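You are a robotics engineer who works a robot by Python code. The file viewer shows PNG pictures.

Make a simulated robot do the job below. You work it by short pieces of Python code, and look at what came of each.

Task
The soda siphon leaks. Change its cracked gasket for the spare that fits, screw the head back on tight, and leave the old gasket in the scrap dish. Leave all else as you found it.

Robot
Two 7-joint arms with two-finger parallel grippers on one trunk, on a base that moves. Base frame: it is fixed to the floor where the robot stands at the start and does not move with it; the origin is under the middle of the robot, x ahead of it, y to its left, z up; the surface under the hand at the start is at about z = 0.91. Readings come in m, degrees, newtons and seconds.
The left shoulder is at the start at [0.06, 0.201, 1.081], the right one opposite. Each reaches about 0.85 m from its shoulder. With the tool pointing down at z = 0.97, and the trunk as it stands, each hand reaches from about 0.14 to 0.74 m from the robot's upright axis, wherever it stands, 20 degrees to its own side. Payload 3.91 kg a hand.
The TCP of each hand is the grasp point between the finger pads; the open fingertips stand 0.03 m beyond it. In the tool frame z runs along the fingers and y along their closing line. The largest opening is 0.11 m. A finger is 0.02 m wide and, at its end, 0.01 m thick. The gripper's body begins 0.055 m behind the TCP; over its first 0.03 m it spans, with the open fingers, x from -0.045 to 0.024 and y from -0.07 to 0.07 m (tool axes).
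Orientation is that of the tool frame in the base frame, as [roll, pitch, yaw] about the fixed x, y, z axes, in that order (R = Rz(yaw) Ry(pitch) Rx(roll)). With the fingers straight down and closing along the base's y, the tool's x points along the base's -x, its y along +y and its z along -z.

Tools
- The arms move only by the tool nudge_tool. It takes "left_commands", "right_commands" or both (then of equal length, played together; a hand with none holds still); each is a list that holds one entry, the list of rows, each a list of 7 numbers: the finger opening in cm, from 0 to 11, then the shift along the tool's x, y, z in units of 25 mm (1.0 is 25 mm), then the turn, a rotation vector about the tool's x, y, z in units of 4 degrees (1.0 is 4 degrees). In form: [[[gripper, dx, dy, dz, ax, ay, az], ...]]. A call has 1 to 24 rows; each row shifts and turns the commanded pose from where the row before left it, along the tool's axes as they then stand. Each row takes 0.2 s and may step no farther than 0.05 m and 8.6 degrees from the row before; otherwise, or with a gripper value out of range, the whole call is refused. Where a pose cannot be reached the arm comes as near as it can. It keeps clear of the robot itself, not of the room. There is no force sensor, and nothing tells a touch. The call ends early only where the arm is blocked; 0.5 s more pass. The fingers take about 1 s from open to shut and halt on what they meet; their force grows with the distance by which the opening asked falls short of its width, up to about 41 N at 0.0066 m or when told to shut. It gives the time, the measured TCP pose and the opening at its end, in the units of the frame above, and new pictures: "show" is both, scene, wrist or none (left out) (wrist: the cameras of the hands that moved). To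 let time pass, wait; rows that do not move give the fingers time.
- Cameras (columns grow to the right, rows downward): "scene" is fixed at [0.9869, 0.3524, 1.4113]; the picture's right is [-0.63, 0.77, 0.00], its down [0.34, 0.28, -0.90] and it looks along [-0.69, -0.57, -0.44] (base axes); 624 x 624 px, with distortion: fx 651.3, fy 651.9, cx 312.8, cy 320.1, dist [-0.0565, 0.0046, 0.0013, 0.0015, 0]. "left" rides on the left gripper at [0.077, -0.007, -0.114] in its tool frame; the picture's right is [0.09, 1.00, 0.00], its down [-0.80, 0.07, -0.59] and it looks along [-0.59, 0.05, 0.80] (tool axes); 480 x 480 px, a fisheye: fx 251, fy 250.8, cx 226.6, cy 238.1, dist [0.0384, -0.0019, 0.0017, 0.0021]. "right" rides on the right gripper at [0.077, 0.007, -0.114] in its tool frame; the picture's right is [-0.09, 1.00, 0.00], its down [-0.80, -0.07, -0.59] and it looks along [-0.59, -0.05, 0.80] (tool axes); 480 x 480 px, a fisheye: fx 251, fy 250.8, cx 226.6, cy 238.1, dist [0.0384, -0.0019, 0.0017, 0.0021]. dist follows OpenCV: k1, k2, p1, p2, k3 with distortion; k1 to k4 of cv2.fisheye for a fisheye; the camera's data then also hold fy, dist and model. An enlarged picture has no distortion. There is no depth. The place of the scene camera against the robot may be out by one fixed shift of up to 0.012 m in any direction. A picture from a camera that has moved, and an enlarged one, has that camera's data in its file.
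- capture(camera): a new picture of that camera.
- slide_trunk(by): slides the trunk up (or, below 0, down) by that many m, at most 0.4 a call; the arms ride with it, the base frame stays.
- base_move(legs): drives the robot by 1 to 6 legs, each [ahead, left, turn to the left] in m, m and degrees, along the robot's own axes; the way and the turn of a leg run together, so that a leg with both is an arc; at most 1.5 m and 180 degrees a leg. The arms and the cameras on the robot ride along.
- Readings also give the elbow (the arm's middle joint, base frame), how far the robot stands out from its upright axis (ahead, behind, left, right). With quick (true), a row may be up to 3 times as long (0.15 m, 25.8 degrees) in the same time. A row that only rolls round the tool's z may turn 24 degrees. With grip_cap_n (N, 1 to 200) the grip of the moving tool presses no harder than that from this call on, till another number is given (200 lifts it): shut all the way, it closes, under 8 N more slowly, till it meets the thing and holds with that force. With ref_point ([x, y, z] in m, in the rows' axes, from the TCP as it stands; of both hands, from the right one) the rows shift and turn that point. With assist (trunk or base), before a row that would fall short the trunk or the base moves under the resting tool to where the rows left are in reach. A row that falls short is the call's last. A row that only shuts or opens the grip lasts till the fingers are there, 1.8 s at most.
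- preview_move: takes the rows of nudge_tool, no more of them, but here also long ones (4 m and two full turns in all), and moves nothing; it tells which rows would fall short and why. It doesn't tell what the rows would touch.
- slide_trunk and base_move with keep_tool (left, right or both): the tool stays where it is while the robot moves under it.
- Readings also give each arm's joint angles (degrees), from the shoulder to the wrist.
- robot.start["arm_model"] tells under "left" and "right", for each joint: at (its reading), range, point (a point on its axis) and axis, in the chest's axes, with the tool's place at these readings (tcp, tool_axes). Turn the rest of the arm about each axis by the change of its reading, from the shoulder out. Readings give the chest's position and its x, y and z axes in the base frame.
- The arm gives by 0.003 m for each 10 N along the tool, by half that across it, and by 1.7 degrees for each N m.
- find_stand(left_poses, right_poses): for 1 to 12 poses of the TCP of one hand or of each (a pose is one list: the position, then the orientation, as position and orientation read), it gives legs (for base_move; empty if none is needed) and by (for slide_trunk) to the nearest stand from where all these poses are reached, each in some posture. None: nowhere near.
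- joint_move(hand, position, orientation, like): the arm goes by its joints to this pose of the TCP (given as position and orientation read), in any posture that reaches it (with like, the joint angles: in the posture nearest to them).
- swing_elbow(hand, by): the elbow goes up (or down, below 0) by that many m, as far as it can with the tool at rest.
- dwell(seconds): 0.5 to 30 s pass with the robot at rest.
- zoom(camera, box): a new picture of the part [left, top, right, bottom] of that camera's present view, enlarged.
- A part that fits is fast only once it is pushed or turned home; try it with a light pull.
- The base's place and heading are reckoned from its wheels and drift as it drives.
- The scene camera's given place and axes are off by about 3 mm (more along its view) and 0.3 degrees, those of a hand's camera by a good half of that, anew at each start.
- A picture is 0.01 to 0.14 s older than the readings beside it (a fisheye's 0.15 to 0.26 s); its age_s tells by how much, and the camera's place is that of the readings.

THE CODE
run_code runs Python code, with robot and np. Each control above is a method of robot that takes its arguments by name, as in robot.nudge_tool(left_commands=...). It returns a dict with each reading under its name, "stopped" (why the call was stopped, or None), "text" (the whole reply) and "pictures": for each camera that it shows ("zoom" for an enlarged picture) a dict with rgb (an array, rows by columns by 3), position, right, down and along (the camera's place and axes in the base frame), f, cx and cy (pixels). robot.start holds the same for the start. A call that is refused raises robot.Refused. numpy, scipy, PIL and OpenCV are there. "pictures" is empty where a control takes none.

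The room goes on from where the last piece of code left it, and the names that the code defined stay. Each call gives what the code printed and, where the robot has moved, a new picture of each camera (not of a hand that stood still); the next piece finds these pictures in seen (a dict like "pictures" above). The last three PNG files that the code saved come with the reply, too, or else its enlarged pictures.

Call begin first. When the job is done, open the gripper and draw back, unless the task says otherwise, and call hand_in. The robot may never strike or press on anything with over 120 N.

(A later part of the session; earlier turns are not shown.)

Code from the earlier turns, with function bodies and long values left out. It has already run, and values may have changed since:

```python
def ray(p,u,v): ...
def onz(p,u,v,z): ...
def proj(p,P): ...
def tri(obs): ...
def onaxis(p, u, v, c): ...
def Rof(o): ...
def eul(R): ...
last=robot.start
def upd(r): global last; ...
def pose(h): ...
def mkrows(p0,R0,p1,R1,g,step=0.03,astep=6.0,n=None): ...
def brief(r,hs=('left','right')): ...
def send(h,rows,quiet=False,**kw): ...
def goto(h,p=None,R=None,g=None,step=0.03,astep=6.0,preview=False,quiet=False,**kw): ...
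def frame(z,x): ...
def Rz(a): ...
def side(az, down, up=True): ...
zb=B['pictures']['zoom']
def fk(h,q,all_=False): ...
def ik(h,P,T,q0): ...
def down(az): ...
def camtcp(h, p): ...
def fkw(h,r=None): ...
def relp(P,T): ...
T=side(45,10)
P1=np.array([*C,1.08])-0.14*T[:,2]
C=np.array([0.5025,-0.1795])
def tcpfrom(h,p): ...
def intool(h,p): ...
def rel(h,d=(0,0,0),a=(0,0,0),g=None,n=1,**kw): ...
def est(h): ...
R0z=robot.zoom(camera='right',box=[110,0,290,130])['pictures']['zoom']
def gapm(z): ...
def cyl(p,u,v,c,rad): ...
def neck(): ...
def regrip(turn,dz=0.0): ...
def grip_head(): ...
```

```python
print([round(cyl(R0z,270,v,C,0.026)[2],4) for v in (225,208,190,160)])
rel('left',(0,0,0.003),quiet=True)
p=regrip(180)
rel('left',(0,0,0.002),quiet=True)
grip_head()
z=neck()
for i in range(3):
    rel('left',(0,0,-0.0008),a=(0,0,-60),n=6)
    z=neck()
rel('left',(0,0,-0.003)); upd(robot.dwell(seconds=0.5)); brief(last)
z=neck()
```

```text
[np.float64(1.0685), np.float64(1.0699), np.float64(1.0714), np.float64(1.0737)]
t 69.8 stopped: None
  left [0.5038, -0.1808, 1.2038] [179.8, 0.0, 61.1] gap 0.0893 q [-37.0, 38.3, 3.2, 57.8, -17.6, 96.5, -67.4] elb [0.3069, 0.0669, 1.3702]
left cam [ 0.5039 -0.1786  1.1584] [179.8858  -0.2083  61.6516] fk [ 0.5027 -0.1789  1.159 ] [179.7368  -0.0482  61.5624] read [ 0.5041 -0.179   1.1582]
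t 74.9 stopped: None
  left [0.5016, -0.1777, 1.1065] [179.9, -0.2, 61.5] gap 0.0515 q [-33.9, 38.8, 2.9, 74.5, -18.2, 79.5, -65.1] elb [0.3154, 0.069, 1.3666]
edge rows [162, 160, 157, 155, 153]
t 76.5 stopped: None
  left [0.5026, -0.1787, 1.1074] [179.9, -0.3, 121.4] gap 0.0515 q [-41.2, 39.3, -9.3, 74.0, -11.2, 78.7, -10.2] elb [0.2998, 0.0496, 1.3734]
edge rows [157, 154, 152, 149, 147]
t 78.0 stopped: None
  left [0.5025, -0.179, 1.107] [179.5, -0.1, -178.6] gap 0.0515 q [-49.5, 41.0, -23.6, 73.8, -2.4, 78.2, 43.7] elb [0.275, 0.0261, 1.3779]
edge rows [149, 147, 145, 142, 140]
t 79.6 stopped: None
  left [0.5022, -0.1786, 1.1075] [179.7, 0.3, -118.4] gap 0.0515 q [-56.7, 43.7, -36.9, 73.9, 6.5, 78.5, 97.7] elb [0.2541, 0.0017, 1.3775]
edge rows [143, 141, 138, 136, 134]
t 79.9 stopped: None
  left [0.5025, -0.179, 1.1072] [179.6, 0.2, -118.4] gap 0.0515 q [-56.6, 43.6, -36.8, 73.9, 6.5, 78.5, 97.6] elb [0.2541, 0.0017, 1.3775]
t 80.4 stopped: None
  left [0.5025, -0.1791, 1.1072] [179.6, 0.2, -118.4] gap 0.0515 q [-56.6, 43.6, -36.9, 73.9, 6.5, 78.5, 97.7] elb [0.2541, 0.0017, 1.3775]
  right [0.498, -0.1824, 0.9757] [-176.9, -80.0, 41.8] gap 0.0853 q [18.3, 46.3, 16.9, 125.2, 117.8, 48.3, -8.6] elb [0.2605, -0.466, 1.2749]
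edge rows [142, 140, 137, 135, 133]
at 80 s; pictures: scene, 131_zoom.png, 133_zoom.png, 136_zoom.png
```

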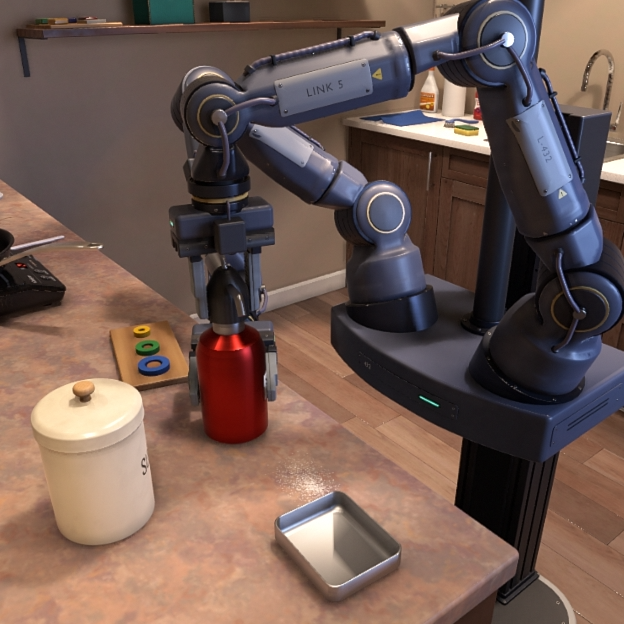

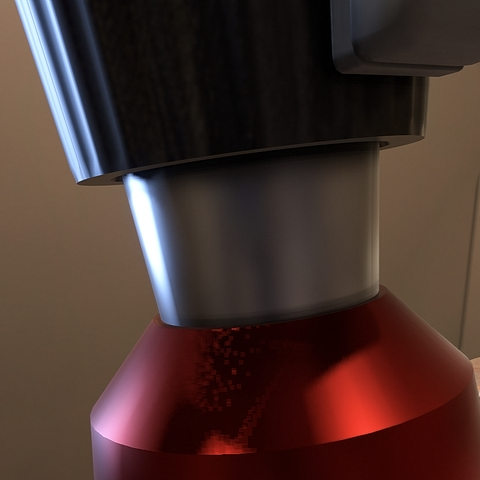

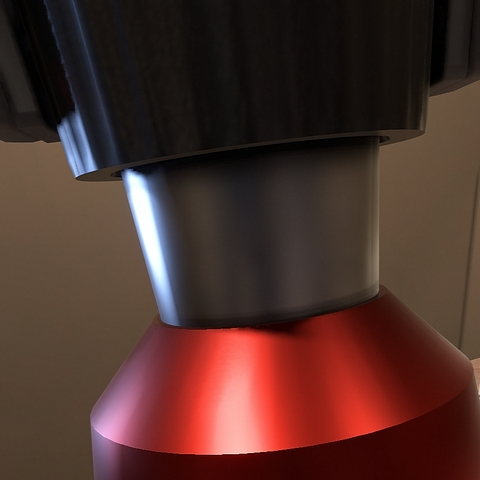

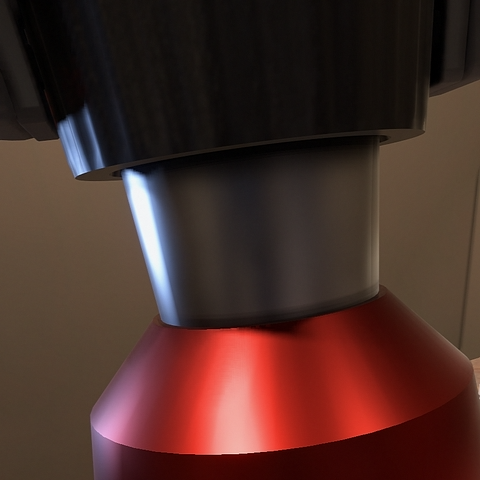

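```python
rel('left',(0,0,0.003),quiet=True)
p=regrip(180)
grip_head()
z=neck()
for i in range(3):
    rel('left',(0,0,-0.0008),a=(0,0,-60),n=6)
    z=neck()
rel('left',(0,0,-0.004),n=2); upd(robot.dwell(seconds=0.5)); brief(last)
z=neck()
```

```text
t 85.8 stopped: None
  left [0.5048, -0.1799, 1.204] [179.8, 0.0, 61.2] gap 0.0893 q [-38.1, 38.1, 1.0, 58.1, -16.4, 96.2, -68.1] elb [0.3034, 0.0638, 1.3747]
left cam [ 0.5028 -0.1812  1.161 ] [179.8421  -0.2518  61.586 ] fk [ 0.5023 -0.1798  1.1594] [179.8075  -0.0764  61.6016] read [ 0.5026 -0.1803  1.1602]
t 89.9 stopped: None
  left [0.5034, -0.1797, 1.1083] [-179.7, 0.0, 61.5] gap 0.0516 q [-36.4, 39.0, -1.4, 73.7, -15.6, 79.6, -67.0] elb [0.3125, 0.0597, 1.3705]
edge rows [142, 140, 137, 135, 133]
t 91.5 stopped: None
  left [0.5035, -0.1793, 1.1086] [179.7, -0.1, 121.3] gap 0.0516 q [-43.8, 39.4, -13.6, 74.0, -8.7, 78.4, -11.9] elb [0.2889, 0.0477, 1.3778]
edge rows [136, 133, 131, 129, 127]
t 93.0 stopped: None
  left [0.5038, -0.1796, 1.109] [179.6, 0.0, -178.7] gap 0.0516 q [-51.8, 41.5, -27.6, 73.6, 0.1, 78.5, 41.9] elb [0.2702, 0.0186, 1.3802]
edge rows [129, 126, 124, 122, 120]
t 94.8 stopped: None
  left [0.5026, -0.1777, 1.1108] [179.5, 0.1, -118.5] gap 0.0516 q [-59.2, 45.1, -42.2, 73.5, 10.2, 79.4, 94.9] elb [0.245, -0.0081, 1.3785]
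edge rows [121, 119, 116, 114, 113]
t 95.3 stopped: None
  left [0.5028, -0.178, 1.1109] [179.4, 0.1, -118.5] gap 0.0516 q [-59.2, 45.1, -42.2, 73.4, 10.2, 79.6, 95.0] elb [0.245, -0.0081, 1.3785]
t 95.8 stopped: None
  left [0.5037, -0.1778, 1.1105] [179.4, 0.2, -118.5] gap 0.0516 q [-59.3, 45.1, -42.2, 73.4, 10.2, 79.6, 95.0] elb [0.245, -0.0081, 1.3785]
  right [0.4979, -0.1825, 0.9757] [-176.9, -80.0, 41.9] gap 0.0853 q [18.4, 46.3, 16.9, 125.2, 117.7, 48.4, -8.6] elb [0.2639, -0.4666, 1.2765]
edge rows [121, 118, 116, 114, 112]
at 96 s; pictures: scene, 153_zoom.png, 155_zoom.png, 158_zoom.png
```

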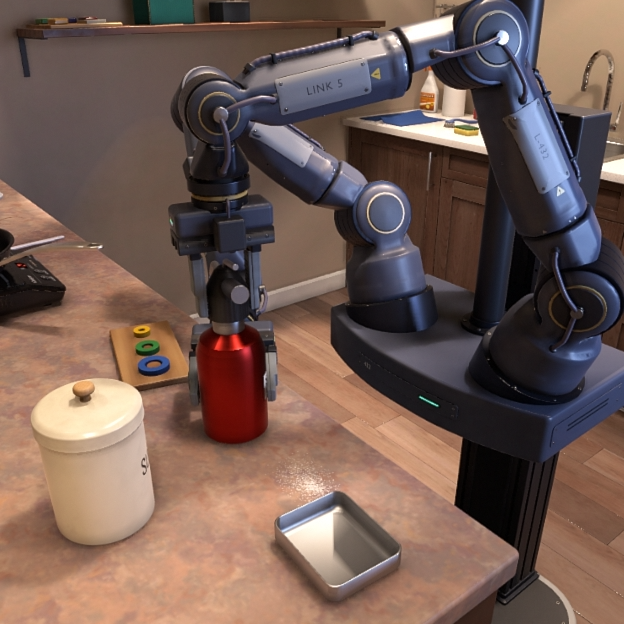

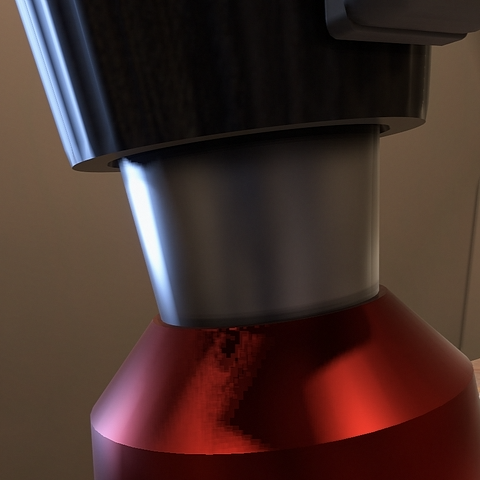

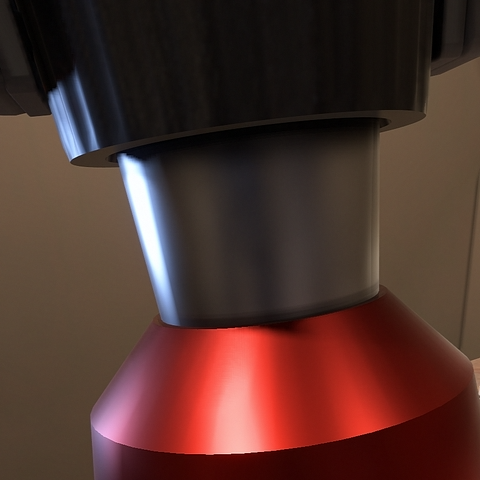

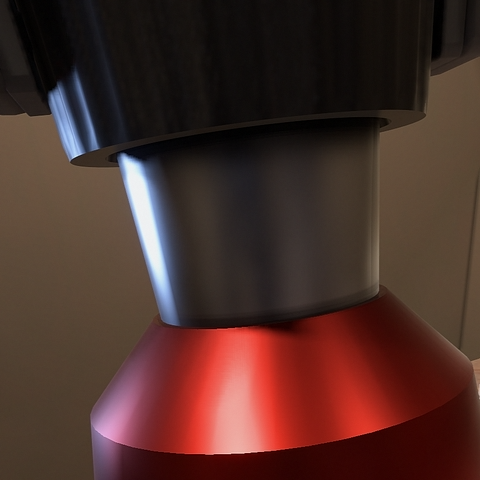

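```python
rel('left',(0,0,0.004),quiet=True)
p=regrip(180)
rel('left',(0,0,-0.045),n=2)
r=upd(robot.joint_move(hand='left',position=[0.5027,-0.1793,1.205],orientation=[180,0,61.5],like=[-30,39,17,58,-25,98,-63]));brief(r,('left',))
rel('left',(0,0,0.045),n=2)
p=est('left')
```

```text
t 101.2 stopped: None
  left [0.5024, -0.1821, 1.2048] [179.9, -0.1, 61.3] gap 0.0898 q [-40.5, 38.4, -3.6, 57.4, -13.7, 96.2, -69.6] elb [0.3006, 0.0572, 1.3786]
left cam [ 0.5026 -0.1815  1.1628] [179.9137  -0.1047  61.7146] fk [ 0.5012 -0.1809  1.1621] [179.7673   0.0349  61.5866] read [ 0.5032 -0.1812  1.1612]
t 102.9 stopped: None
  left [0.5041, -0.18, 1.2058] [179.9, 0.1, 61.6] gap 0.0898 q [-40.3, 38.1, -3.2, 57.8, -14.0, 96.2, -69.2] elb [0.2977, 0.057, 1.3766]
t 104.1 stopped: None
  left [0.5039, -0.1802, 1.2058] [-179.9, 0.0, 61.6] gap 0.0898 q [-30.9, 38.8, 15.4, 57.9, -24.2, 98.2, -63.0] elb [0.3248, 0.0774, 1.369]
t 105.0 stopped: None
  left [0.5031, -0.1787, 1.1601] [180.0, 0.0, 61.6] gap 0.0898 q [-28.9, 38.3, 15.1, 66.8, -24.2, 90.0, -61.6] elb [0.3278, 0.083, 1.3642]
left cam [ 0.5025 -0.1793  1.161 ] [179.9109  -0.2306  61.6604] fk [ 0.5    -0.1787  1.1601] [179.9093  -0.0692  61.6448] read [ 0.5031 -0.1787  1.1601]
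at 105 s; pictures: scene, left
```

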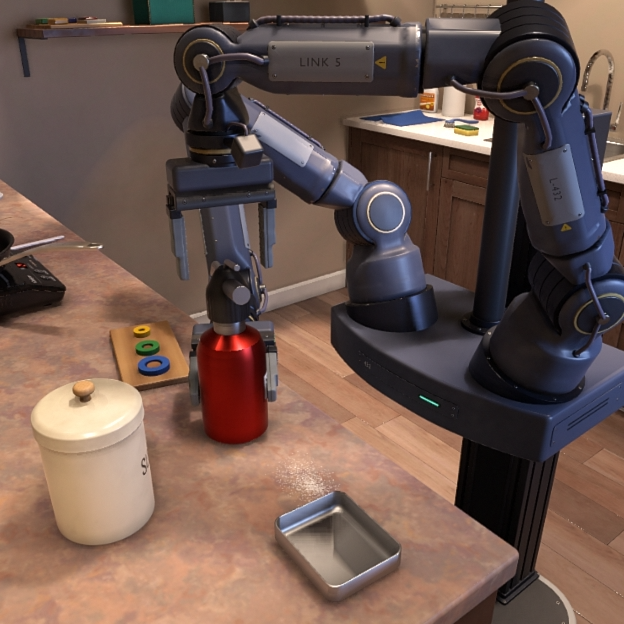

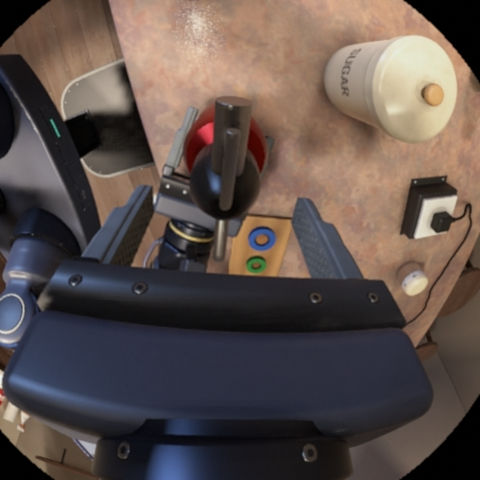

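```python
rel('left',(0,-0.0007,0),quiet=True)
grip_head()
z=neck()
for i in range(3):
    rel('left',(0,0,-0.0009),a=(0,0,-60),n=6)
    z=neck()
rel('left',(0,0,-0.004),n=2); upd(robot.dwell(seconds=0.5)); brief(last)
z=neck()
```

```text
t 109.2 stopped: None
  left [0.5014, -0.1786, 1.11] [-179.9, 0.0, 61.6] gap 0.0514 q [-27.2, 39.3, 14.5, 74.2, -24.8, 81.8, -60.4] elb [0.3357, 0.0828, 1.3616]
edge rows [121, 119, 116, 114, 112]
t 110.9 stopped: None
  left [0.5035, -0.1788, 1.1097] [-180.0, 0.1, 121.5] gap 0.0514 q [-34.4, 38.7, 2.1, 73.9, -17.6, 80.0, -5.6] elb [0.3156, 0.0668, 1.3737]
edge rows [114, 112, 109, 107, 106]
t 112.5 stopped: None
  left [0.503, -0.1797, 1.1118] [179.9, 0.0, -178.4] gap 0.0514 q [-42.1, 39.1, -10.7, 73.7, -10.3, 79.0, 49.5] elb [0.2941, 0.0468, 1.3765]
edge rows [107, 105, 102, 101, 99]
t 114.0 stopped: None
  left [0.5014, -0.1786, 1.1126] [179.9, 0.4, -118.5] gap 0.0514 q [-50.0, 40.5, -24.1, 73.9, -2.4, 78.5, 103.9] elb [0.2722, 0.0242, 1.3821]
edge rows [100, 98, 96, 94, 92]
t 114.7 stopped: None
  left [0.5018, -0.1792, 1.1148] [179.8, 0.3, -118.5] gap 0.0514 q [-50.1, 40.4, -24.0, 73.4, -2.3, 79.0, 103.9] elb [0.2722, 0.0242, 1.3821]
t 115.2 stopped: None
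  left [0.502, -0.1791, 1.115] [179.9, 0.4, -118.7] gap 0.0514 q [-50.0, 40.4, -23.9, 73.4, -2.3, 79.0, 103.7] elb [0.2738, 0.0272, 1.3812]
  right [0.4977, -0.182, 0.9755] [-179.0, -79.6, 44.1] gap 0.0853 q [18.1, 46.2, 16.8, 125.2, 117.9, 48.0, -8.9] elb [0.2627, -0.4691, 1.2741]
edge rows [62, 61, 60, 100, 108]
at 115 s; pictures: scene, left, 181_zoom.png, 183_zoom.png, 186_zoom.png
```

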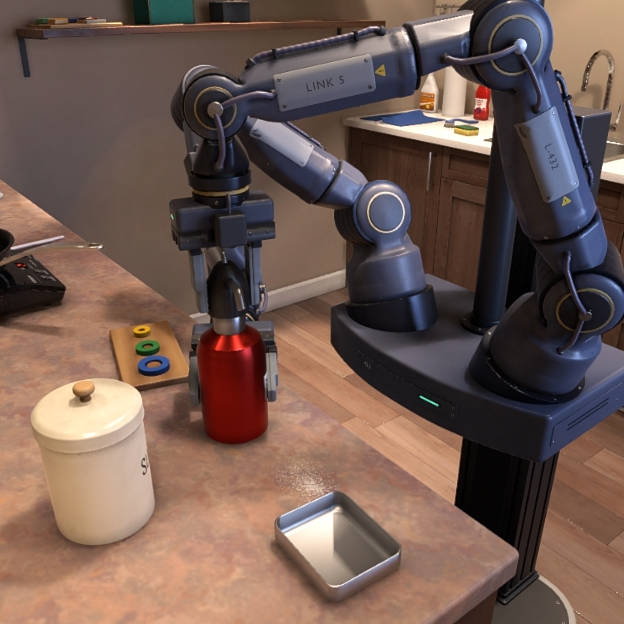

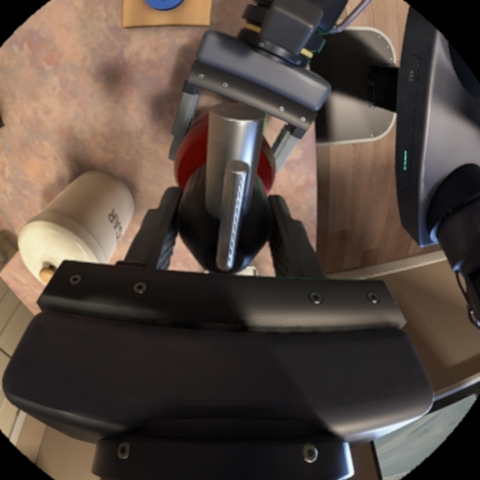

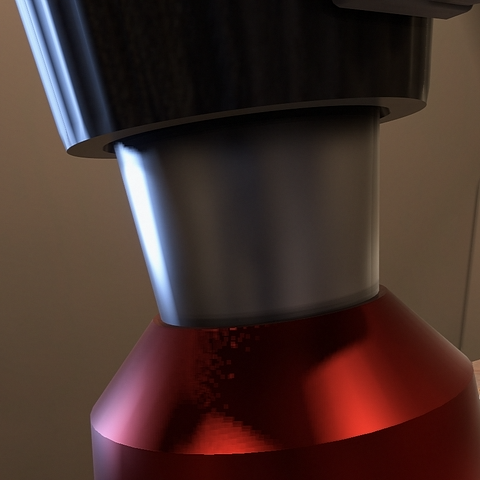

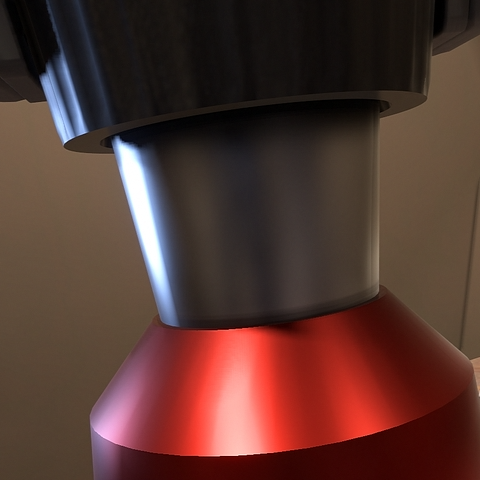

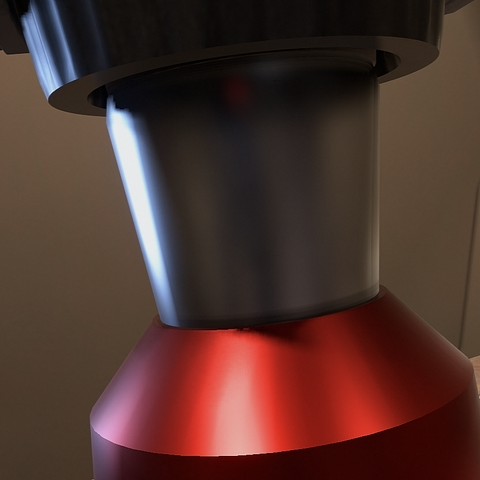

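```python
free_state=dict(last); pFree=est('left')
rel('left',(0,0,-0.010),n=4)
z=robot.zoom(camera='right',box=[110,0,290,130])
rel('left',(0,0,-0.018),n=4)
z=robot.zoom(camera='scene',box=[176,250,280,354])
```

```text
left cam [ 0.5021 -0.1796  1.1155] [ 179.8015    0.2027 -118.6211] fk [ 0.5002 -0.1789  1.1155] [ 179.9933    0.1772 -118.704 ] read [ 0.502  -0.1791  1.115 ]
t 116.5 stopped: None
  left [0.503, -0.1786, 1.1268] [179.9, 0.4, -118.7] gap 0.0514 q [-50.0, 40.2, -24.0, 71.7, -2.4, 81.0, 103.6] elb [0.2734, 0.0293, 1.3824]
t 117.5 stopped: None
  left [0.503, -0.1786, 1.1445] [179.9, 0.4, -118.7] gap 0.0514 q [-50.3, 39.7, -24.0, 69.1, -2.5, 84.1, 103.6] elb [0.268, 0.0325, 1.3833]
at 118 s; pictures: scene, left, 190_zoom.png, 192_zoom.png
```

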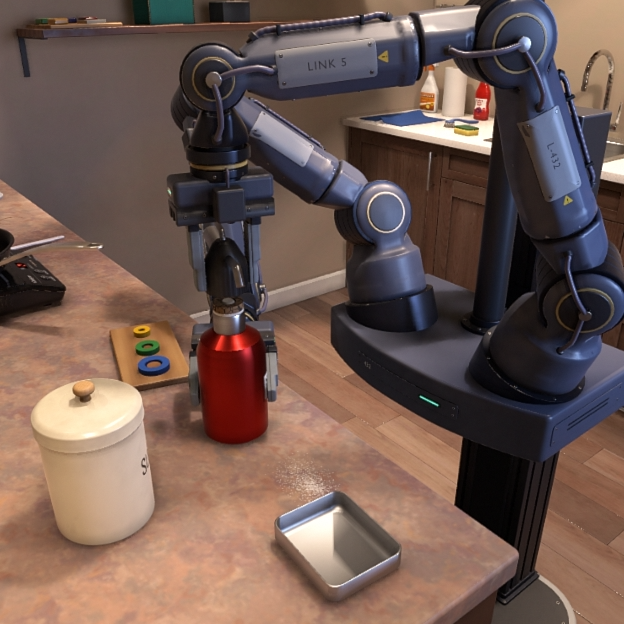

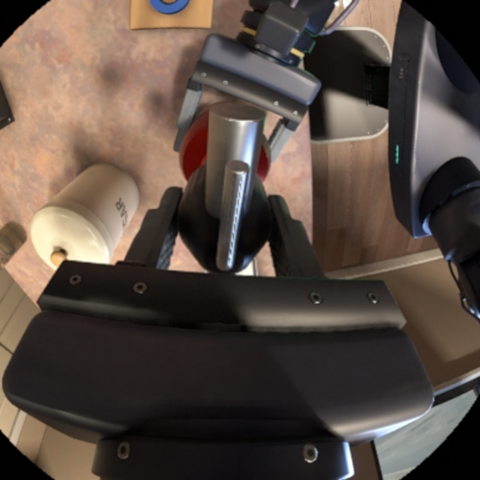

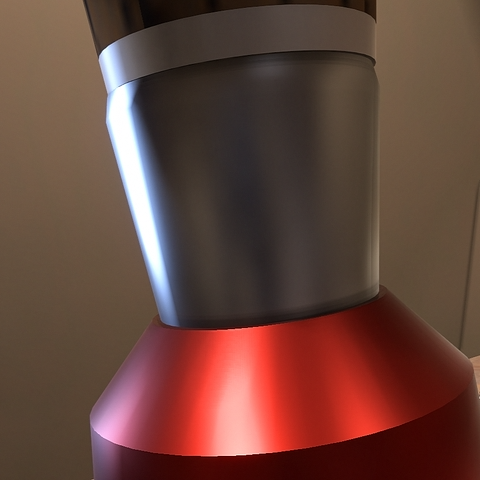

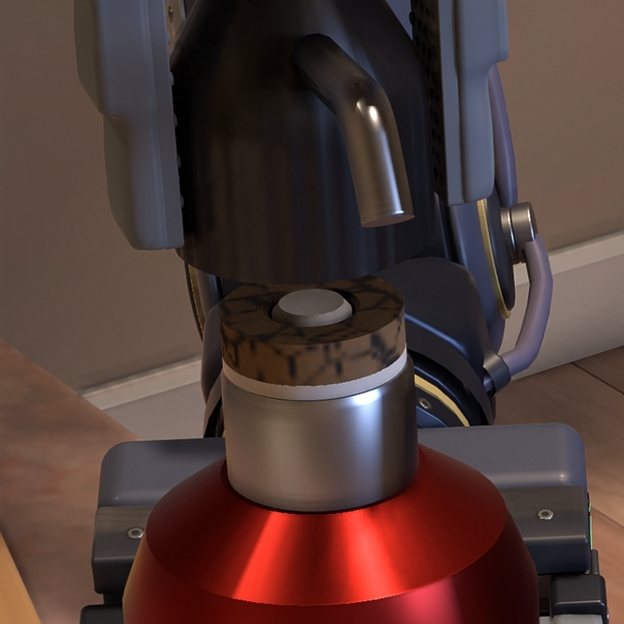

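```python
zOld=z['pictures']['zoom']
pl,Rl=pose('left')
LEFT_PATH=[]
def wmove(h,dw,n=None,**kw):
    # shift by a vector given in the base frame
    R=fkw(h)[1]; dw=np.array(dw,float)
    n=n or max(1,int(np.ceil(np.linalg.norm(dw)/0.025)))
    return rel(h,R.T@dw,n=n,**kw)
wmove('left',[0,0,0.05])
wmove('left',[-0.14,0.36,0.0])
z=robot.zoom(camera='scene',box=[176,265,280,369]); zOld2=z['pictures']['zoom']
```

```text
t 118.4 stopped: None
  left [0.5014, -0.179, 1.1939] [179.8, 0.4, -118.7] gap 0.0514 q [-50.7, 39.5, -23.9, 60.3, -2.6, 93.2, 103.6] elb [0.2682, 0.0311, 1.3836]
t 122.0 stopped: None
  left [0.3605, 0.1816, 1.19] [179.8, 0.4, -118.7] gap 0.0514 q [-49.3, -24.7, -27.4, 107.7, -30.2, 102.0, 93.5] elb [0.1016, 0.3439, 1.3315]
at 122 s; pictures: scene, left, 196_zoom.png
```

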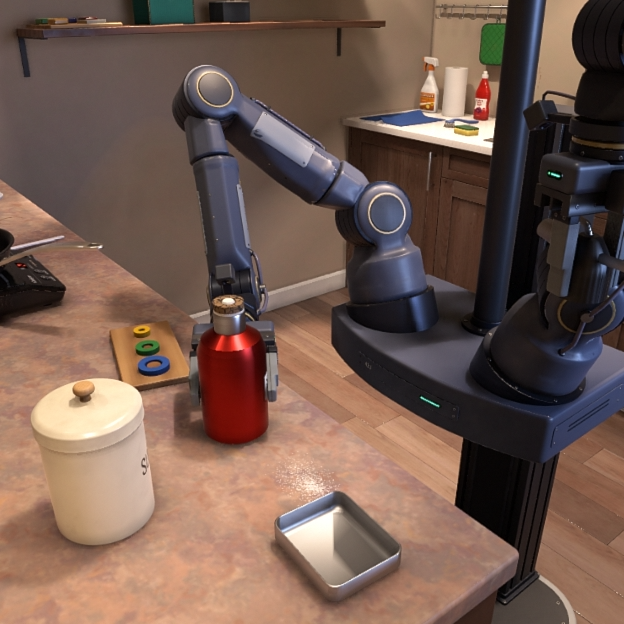

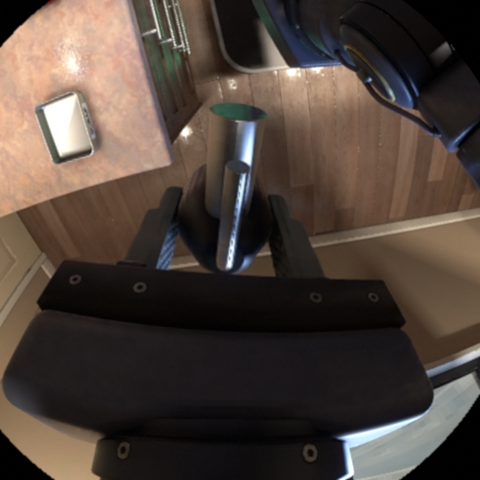

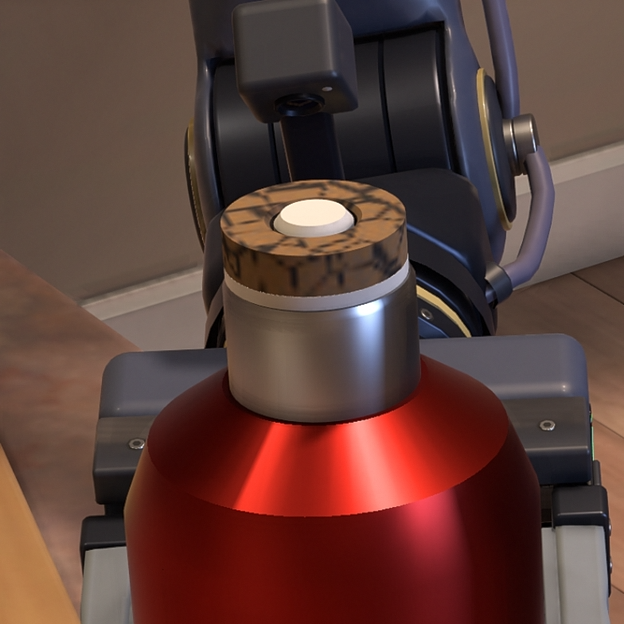

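```python
hold_state=dict(last)
rel('right',g=11,quiet=True); rel('right',g=11)
rel('right',(0,0,-0.13),n=6)
goto('right',P1,T)
goto('right',[0.40,-0.32,1.21],down(180))
goto('right',[*C,1.19],down(180),g=6.0)
p=est('right')
zN1=robot.zoom(camera='right',box=[180,120,280,220])['pictures']['zoom']
```

```text
t 123.7 stopped: None
  right [0.4992, -0.1829, 0.9744] [-178.8, -79.6, 43.7] gap 0.1098 q [18.3, 46.1, 16.8, 125.1, 117.5, 47.9, -8.4] elb [0.2613, -0.4698, 1.2727]
t 125.5 stopped: None
  right [0.408, -0.2724, 0.9983] [-178.8, -79.6, 43.7] gap 0.1098 q [35.1, 30.1, 9.6, 135.2, 91.2, 57.0, 4.7] elb [0.1643, -0.4886, 1.3206]
t 126.9 stopped: None
  right [0.4038, -0.2773, 1.1052] [178.5, -80.1, 46.4] gap 0.1098 q [31.9, 6.5, 12.5, 134.7, 84.4, 58.0, 32.1] elb [0.0693, -0.4089, 1.3896]
t 132.9 stopped: None
  right [0.3991, -0.3176, 1.2073] [179.7, 0.3, -179.7] gap 0.1098 q [2.4, 9.2, 28.0, 86.8, -22.2, 93.5, 13.8] elb [0.0956, -0.3953, 1.3911]
t 134.6 stopped: None
  right [0.5038, -0.1809, 1.1893] [180.0, -0.3, 179.7] gap 0.0604 q [-16.5, 35.5, 30.8, 66.1, -31.6, 97.1, 33.2] elb [0.2432, -0.3512, 1.357]
right cam [ 0.505  -0.1808  1.1893] [179.9323  -0.332  179.8125] fk [ 0.5022 -0.179   1.1911] [-179.8834   -0.2239  179.7019] read [ 0.5038 -0.1809  1.1893]
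at 135 s; pictures: scene, right, 206_zoom.png
```

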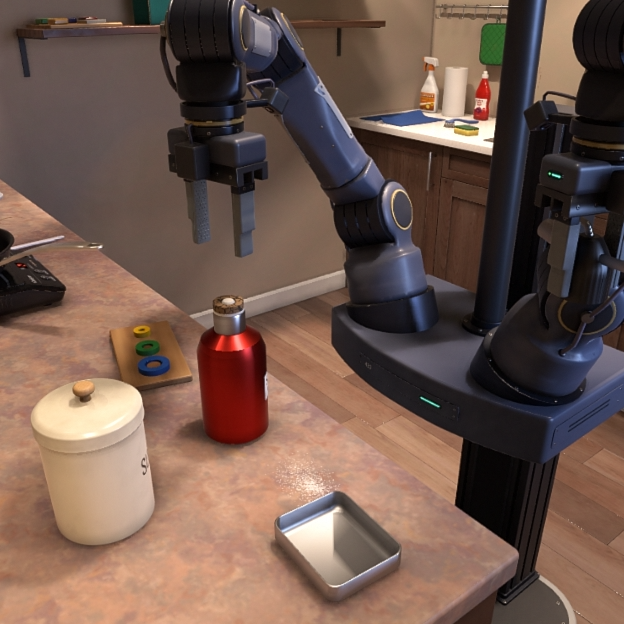

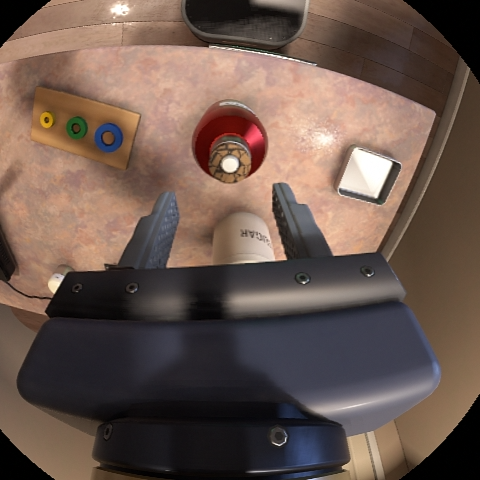

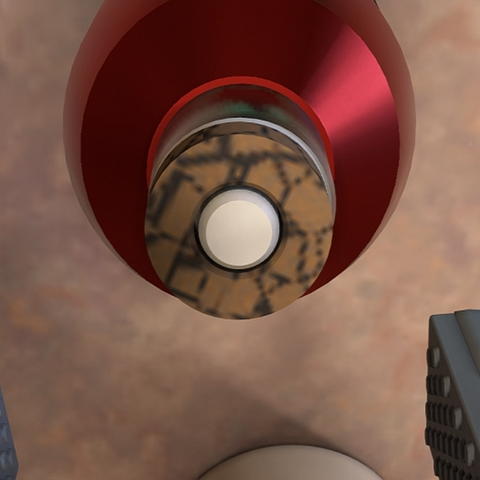

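```python
zs=robot.zoom(camera='scene',box=[176,230,280,334])['pictures']['zoom']
print(onaxis(zOld2,313,218,C),onaxis(zOld2,221,222,C),onaxis(zOld2,406,212,C))
print('front top',cyl(zOld2,313,256,C,0.019),'front bot',cyl(zOld2,315,297,C,0.019),'seat bot',cyl(zOld2,316,310,C,0.019))
print(tri([(zOld2,314,212),(zN1,238,232)]))
def circ(p,pts,z):
    Q=np.array([onz(p,u,v,z)[:2] for u,v in pts]); A=np.c_[2*Q,np.ones(len(Q))]; s=np.linalg.lstsq(A,(Q**2).sum(1),rcond=None)[0]
    return s[:2],2*np.sqrt(s[2]+s[0]**2+s[1]**2)
print('outer',circ(zN1,[(145,222),(240,134),(333,232),(240,319)],1.093))
print('chamfer',circ(zN1,[(193,228),(240,184),(285,230),(238,273)],1.093))
print('spigot',circ(zN1,[(199,228),(240,189),(280,230),(238,268)],1.093))
print('green',circ(zb,[(227,268),(257,240),(290,280),(262,306)],0.9305),circ(zb,[(243,272),(257,257),(272,275),(259,289)],0.9305))
```

```text
(1.088, -0.002) (1.0885, 0.0163) (1.0884, -0.0207)
front top [ 0.5141 -0.1645  1.0884] front bot [ 0.5142 -0.1646  1.0794] seat bot [ 0.5142 -0.1645  1.0766]
(array([ 0.5034, -0.1768,  1.0909]), [0.0012, 0.0012])
outer (array([ 0.5034, -0.1774]), np.float64(0.03683789220447761))
chamfer (array([ 0.5031, -0.1774]), np.float64(0.017865380949604957))
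spigot (array([ 0.503 , -0.1773]), np.float64(0.015793133328382766))
green (array([ 0.4568, -0.4199]), np.float64(0.03880858883757424)) (array([ 0.4564, -0.4205]), np.float64(0.018545977075666402))
at 135 s; pictures: 208_zoom.png
```

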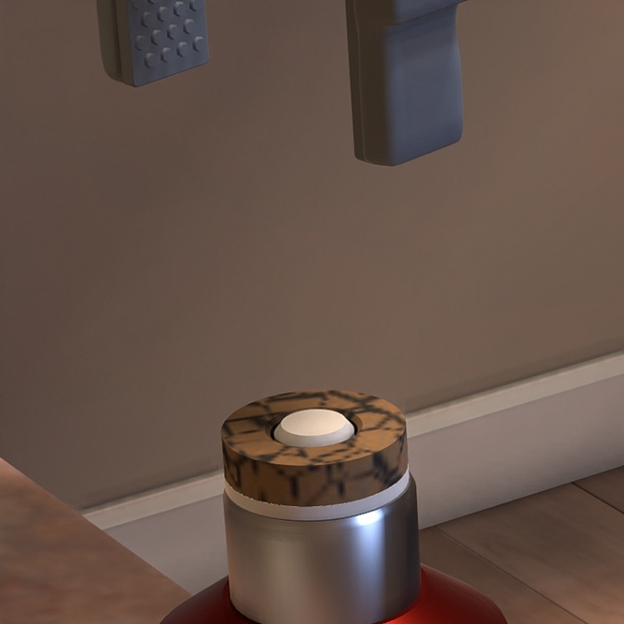

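```python
wmove('right',[-0.0012,0.0028,-0.06],n=4)
p=est('right')
zN2=robot.zoom(camera='right',box=[160,130,300,270])['pictures']['zoom']
zs=robot.zoom(camera='scene',box=[176,245,280,349])['pictures']['zoom']
```

```text
t 135.8 stopped: None
  right [0.5038, -0.1787, 1.131] [180.0, -0.2, 179.7] gap 0.0604 q [-13.9, 36.1, 29.5, 76.0, -31.9, 86.8, 35.1] elb [0.2458, -0.3554, 1.3509]
right cam [ 0.5034 -0.1794  1.1292] [179.9782  -0.3737 179.7151] fk [ 0.5018 -0.1769  1.1311] [179.9962  -0.16   179.6898] read [ 0.5038 -0.1787  1.131 ]
at 136 s; pictures: scene, right, 211_zoom.png, 212_zoom.png
```

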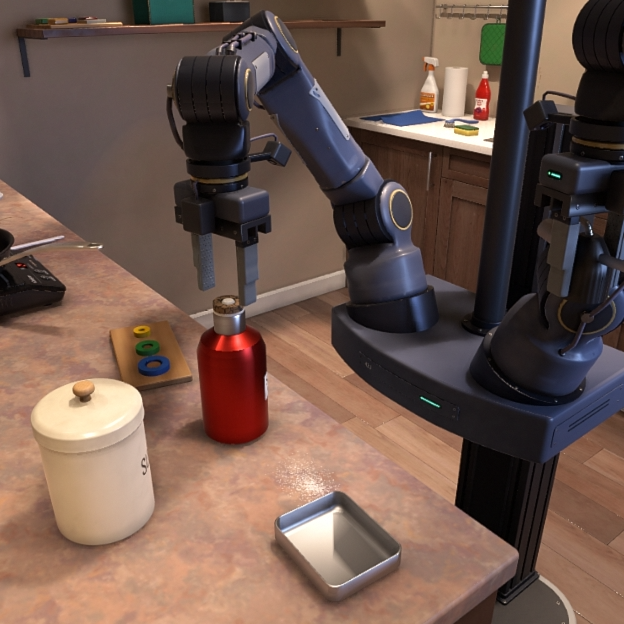

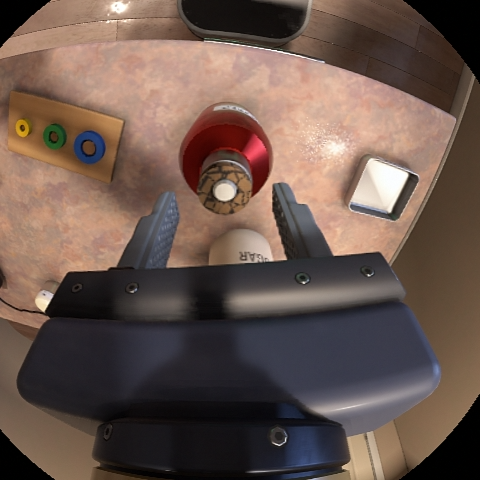

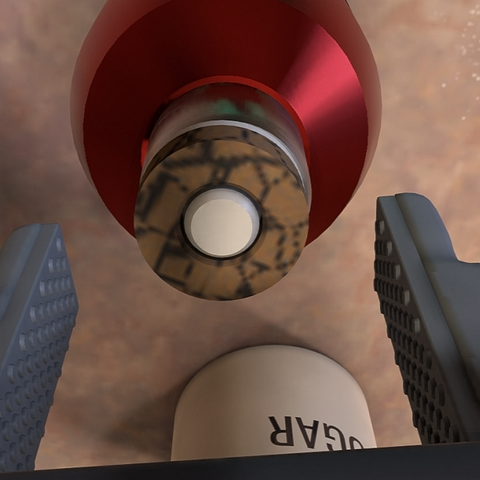

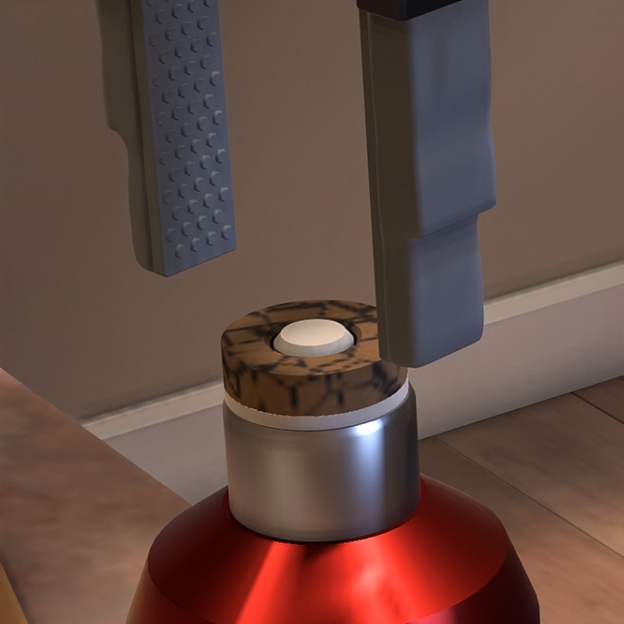

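```python
def tz(p,u,v,z,h='right'):
    q=intool(h,p); o,d=ray(q,u,v); return o+d*(z-o[2])/d[2]
cs=np.array([tz(zN2,u,v,0.03) for u,v in [(57,224),(78,305),(378,197),(374,285)]]);print(cs,cs.mean(0))
print('gasket in tool',tz(zN2,222,222,0.0376))
print('scene: tips',onaxis(zs,309,303.5,C),'gasket',onaxis(zs,314,338,C))
```

```text
[[ 0.0105 -0.0328  0.03  ]
 [-0.0084 -0.0324  0.03  ]
 [ 0.0106  0.0304  0.03  ]
 [-0.009   0.0301  0.03  ]] [ 0.0009 -0.0012  0.03  ]
gasket in tool [ 0.0044 -0.0006  0.0376]
scene: tips (1.0956, -0.0016) gasket (1.088, -0.0022)
at 136 s; pictures: none, as the robot has not moved
```

```python
def settle(s=0.6): return upd(robot.dwell(seconds=s))
settle()
p=est('right')
zN2=robot.zoom(camera='right',box=[160,130,300,270])['pictures']['zoom']
zs=robot.zoom(camera='scene',box=[176,245,280,349])['pictures']['zoom']
print(onz(zN2,222,222,1.0915))
```

```text
right cam [ 0.5033 -0.1791  1.1296] [179.9286  -0.3509 179.7445] fk [ 0.502  -0.1772  1.1316] [-179.9926   -0.1678  179.6426] read [ 0.5036 -0.1784  1.1314]
[ 0.4989 -0.1796  1.0915]
at 136 s; pictures: scene, 216_zoom.png, 217_zoom.png
```

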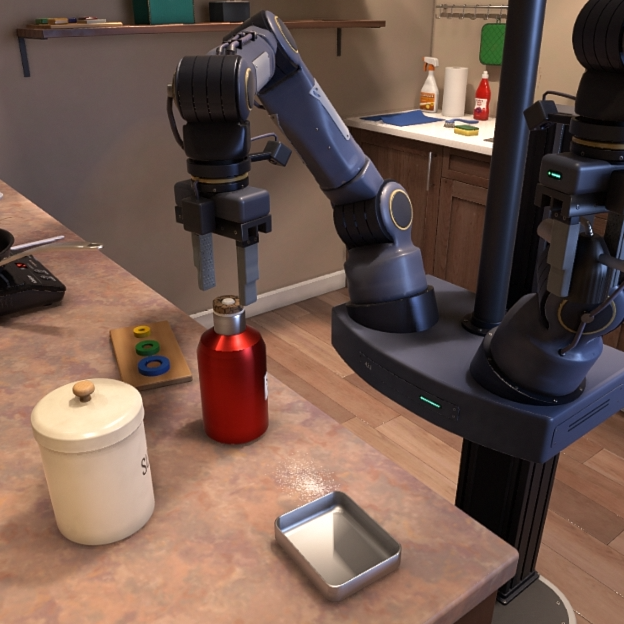

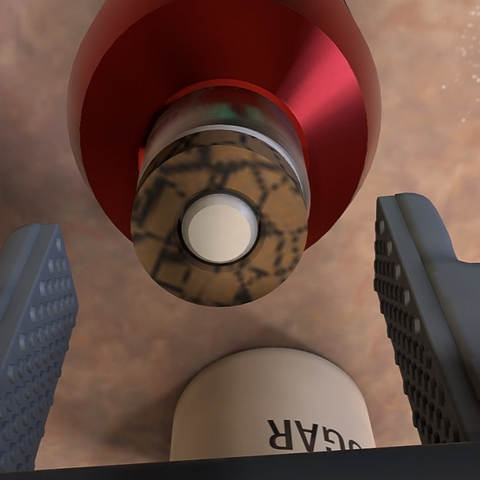

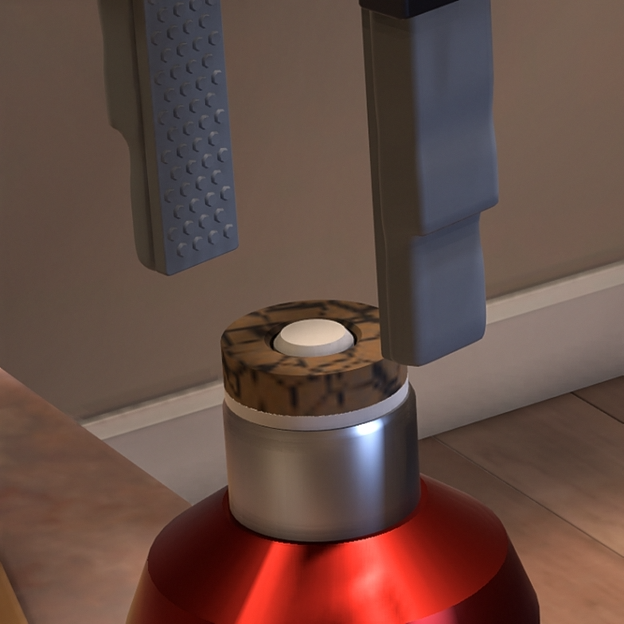

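```python
rel('right',(0.001,0,0.0145),g=5.0,n=3); settle()
p=est('right')
zN3=robot.zoom(camera='right',box=[160,130,300,270])['pictures']['zoom']
zs=robot.zoom(camera='scene',box=[176,245,280,349])['pictures']['zoom']
```

```text
t 137.4 stopped: None
  right [0.503, -0.177, 1.1164] [180.0, -0.3, 179.8] gap 0.0504 q [-13.5, 36.5, 29.1, 77.9, -32.2, 84.7, 35.5] elb [0.2494, -0.3581, 1.3507]
right cam [ 0.5028 -0.1782  1.1173] [-179.9801   -0.3197  179.7799] fk [ 0.501  -0.1757  1.1177] [179.9662  -0.2736 179.8287] read [ 0.5029 -0.177   1.1166]
at 138 s; pictures: scene, right, 222_zoom.png, 223_zoom.png
```

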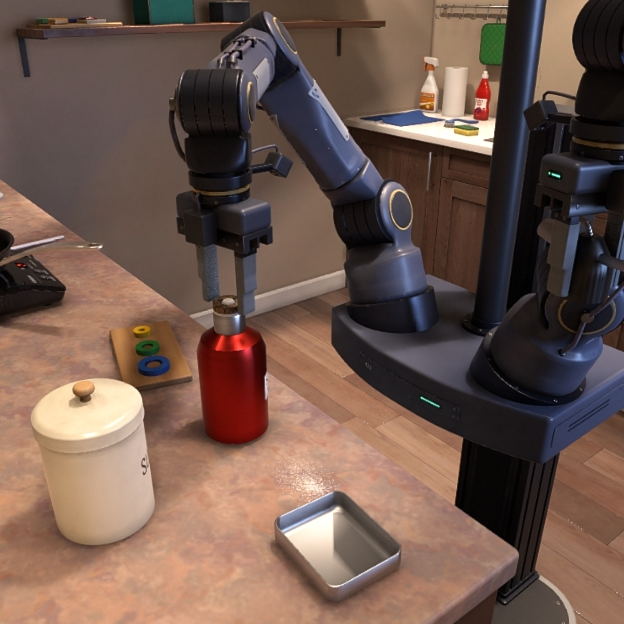

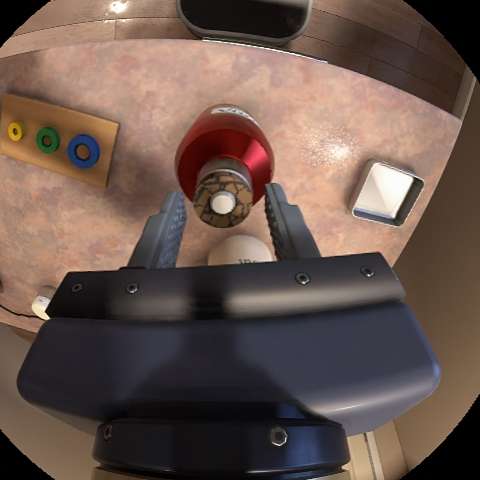

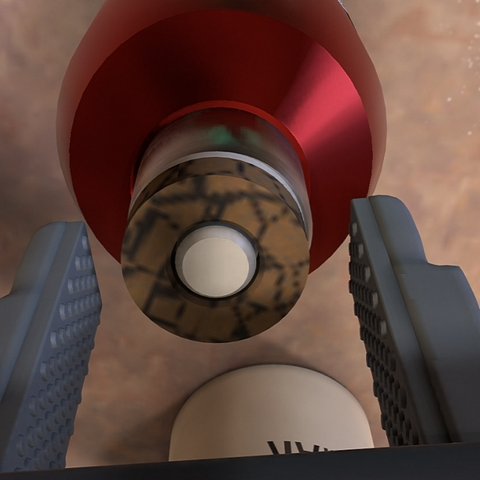

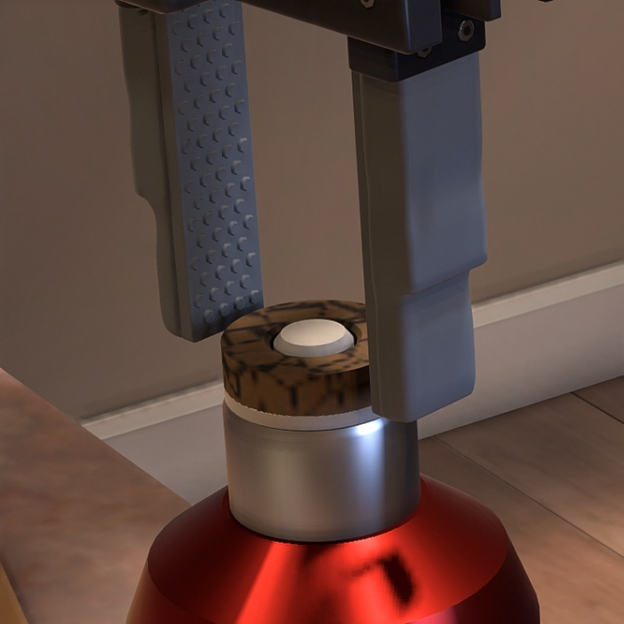

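```python
rel('right',(0,-0.0013,0.0008))
rel('right',g=0,grip_cap_n=18); settle()
brief(last,('right',))
p=est('right')
zOldGrip=robot.zoom(camera='right',box=[160,130,300,270])['pictures']['zoom']
zsOldGrip=robot.zoom(camera='scene',box=[176,245,280,349])['pictures']['zoom']
oldgrip_state=dict(last)
rel('right',(0,0,-0.005),n=3); settle()
zs=robot.zoom(camera='scene',box=[176,245,280,349])['pictures']['zoom']
```

```text
t 138.7 stopped: None
  right [0.5016, -0.1783, 1.1144] [180.0, -0.3, 179.8] gap 0.0504 q [-13.2, 36.3, 29.1, 78.3, -32.1, 84.4, 35.4] elb [0.2468, -0.3598, 1.3522]
t 140.0 stopped: None
  right [0.5019, -0.178, 1.1149] [-179.9, -0.4, 179.8] gap 0.0363 q [-13.4, 36.5, 29.0, 78.0, -32.1, 84.7, 35.4] elb [0.2457, -0.3613, 1.3507]
t 140.6 stopped: None
  right [0.5018, -0.178, 1.1149] [-179.9, -0.4, 179.8] gap 0.0363 q [-13.4, 36.4, 29.0, 78.0, -32.2, 84.7, 35.4] elb [0.2457, -0.3613, 1.3507]
right cam [ 0.5028 -0.1793  1.1148] [-179.8838   -0.4961  179.7842] fk [ 0.5013 -0.178   1.1171] [-179.8127   -0.2844  179.7026] read [ 0.5018 -0.178   1.1149]
t 141.5 stopped: None
  right [0.5019, -0.1792, 1.1212] [-179.9, -0.5, 179.8] gap 0.0363 q [-13.6, 36.3, 29.1, 77.2, -31.9, 85.7, 35.1] elb [0.245, -0.3588, 1.352]
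at 142 s; pictures: scene, right, 229_zoom.png, 230_zoom.png, 233_zoom.png
```

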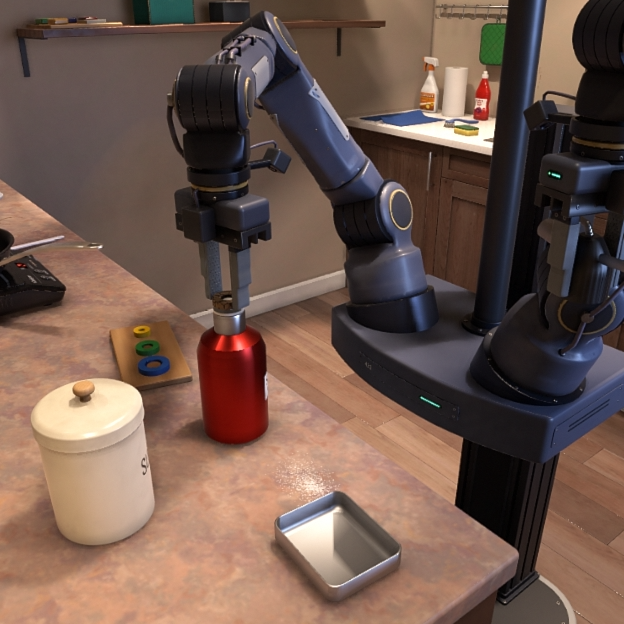

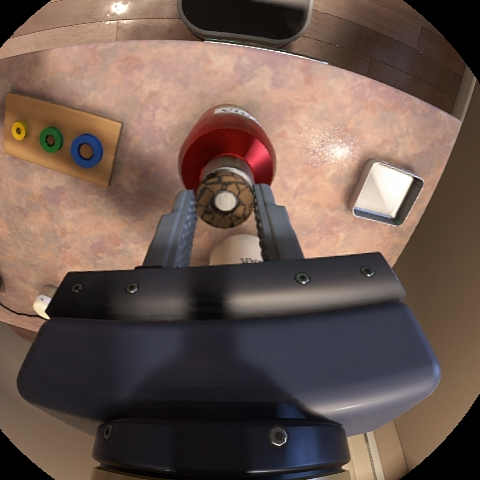

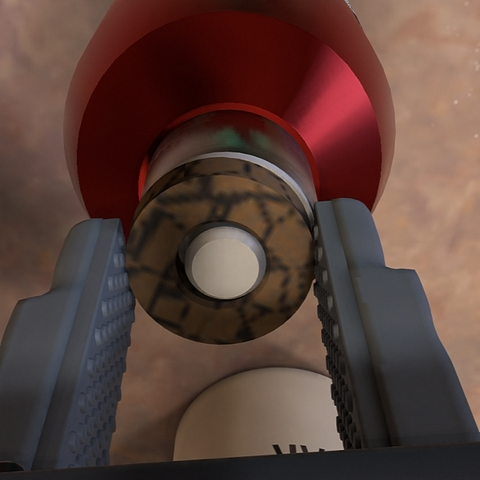

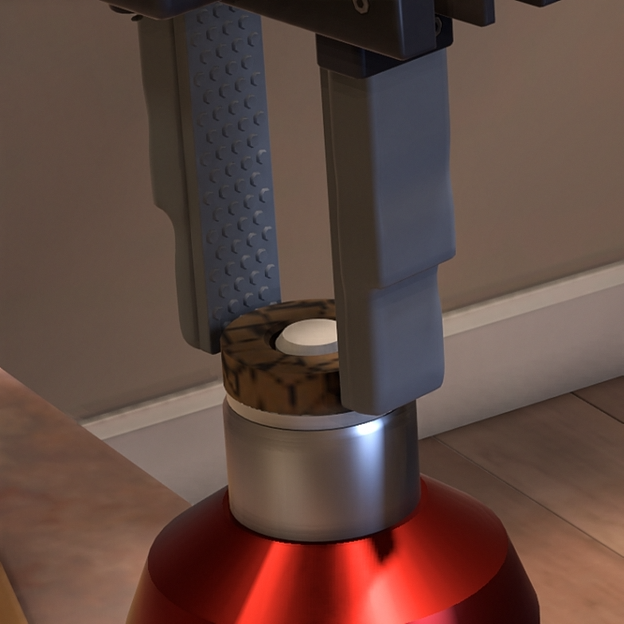

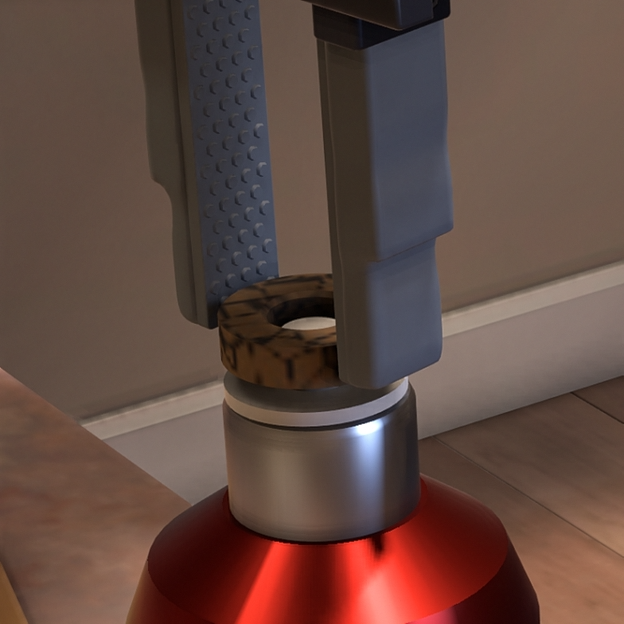

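```python
zr=robot.zoom(camera='right',box=[160,130,300,270])['pictures']['zoom']
rel('right',(0,0,-0.004),n=4); settle()
zs=robot.zoom(camera='scene',box=[176,245,280,349])['pictures']['zoom']
zr=robot.zoom(camera='right',box=[160,130,300,270])['pictures']['zoom']
```

```text
t 143.0 stopped: None
  right [0.5029, -0.1787, 1.1236] [-179.9, -0.5, 179.7] gap 0.0363 q [-13.8, 36.3, 29.1, 76.7, -31.8, 86.1, 35.1] elb [0.2425, -0.3556, 1.3509]
at 144 s; pictures: scene, 235_zoom.png, 238_zoom.png, 239_zoom.png
```

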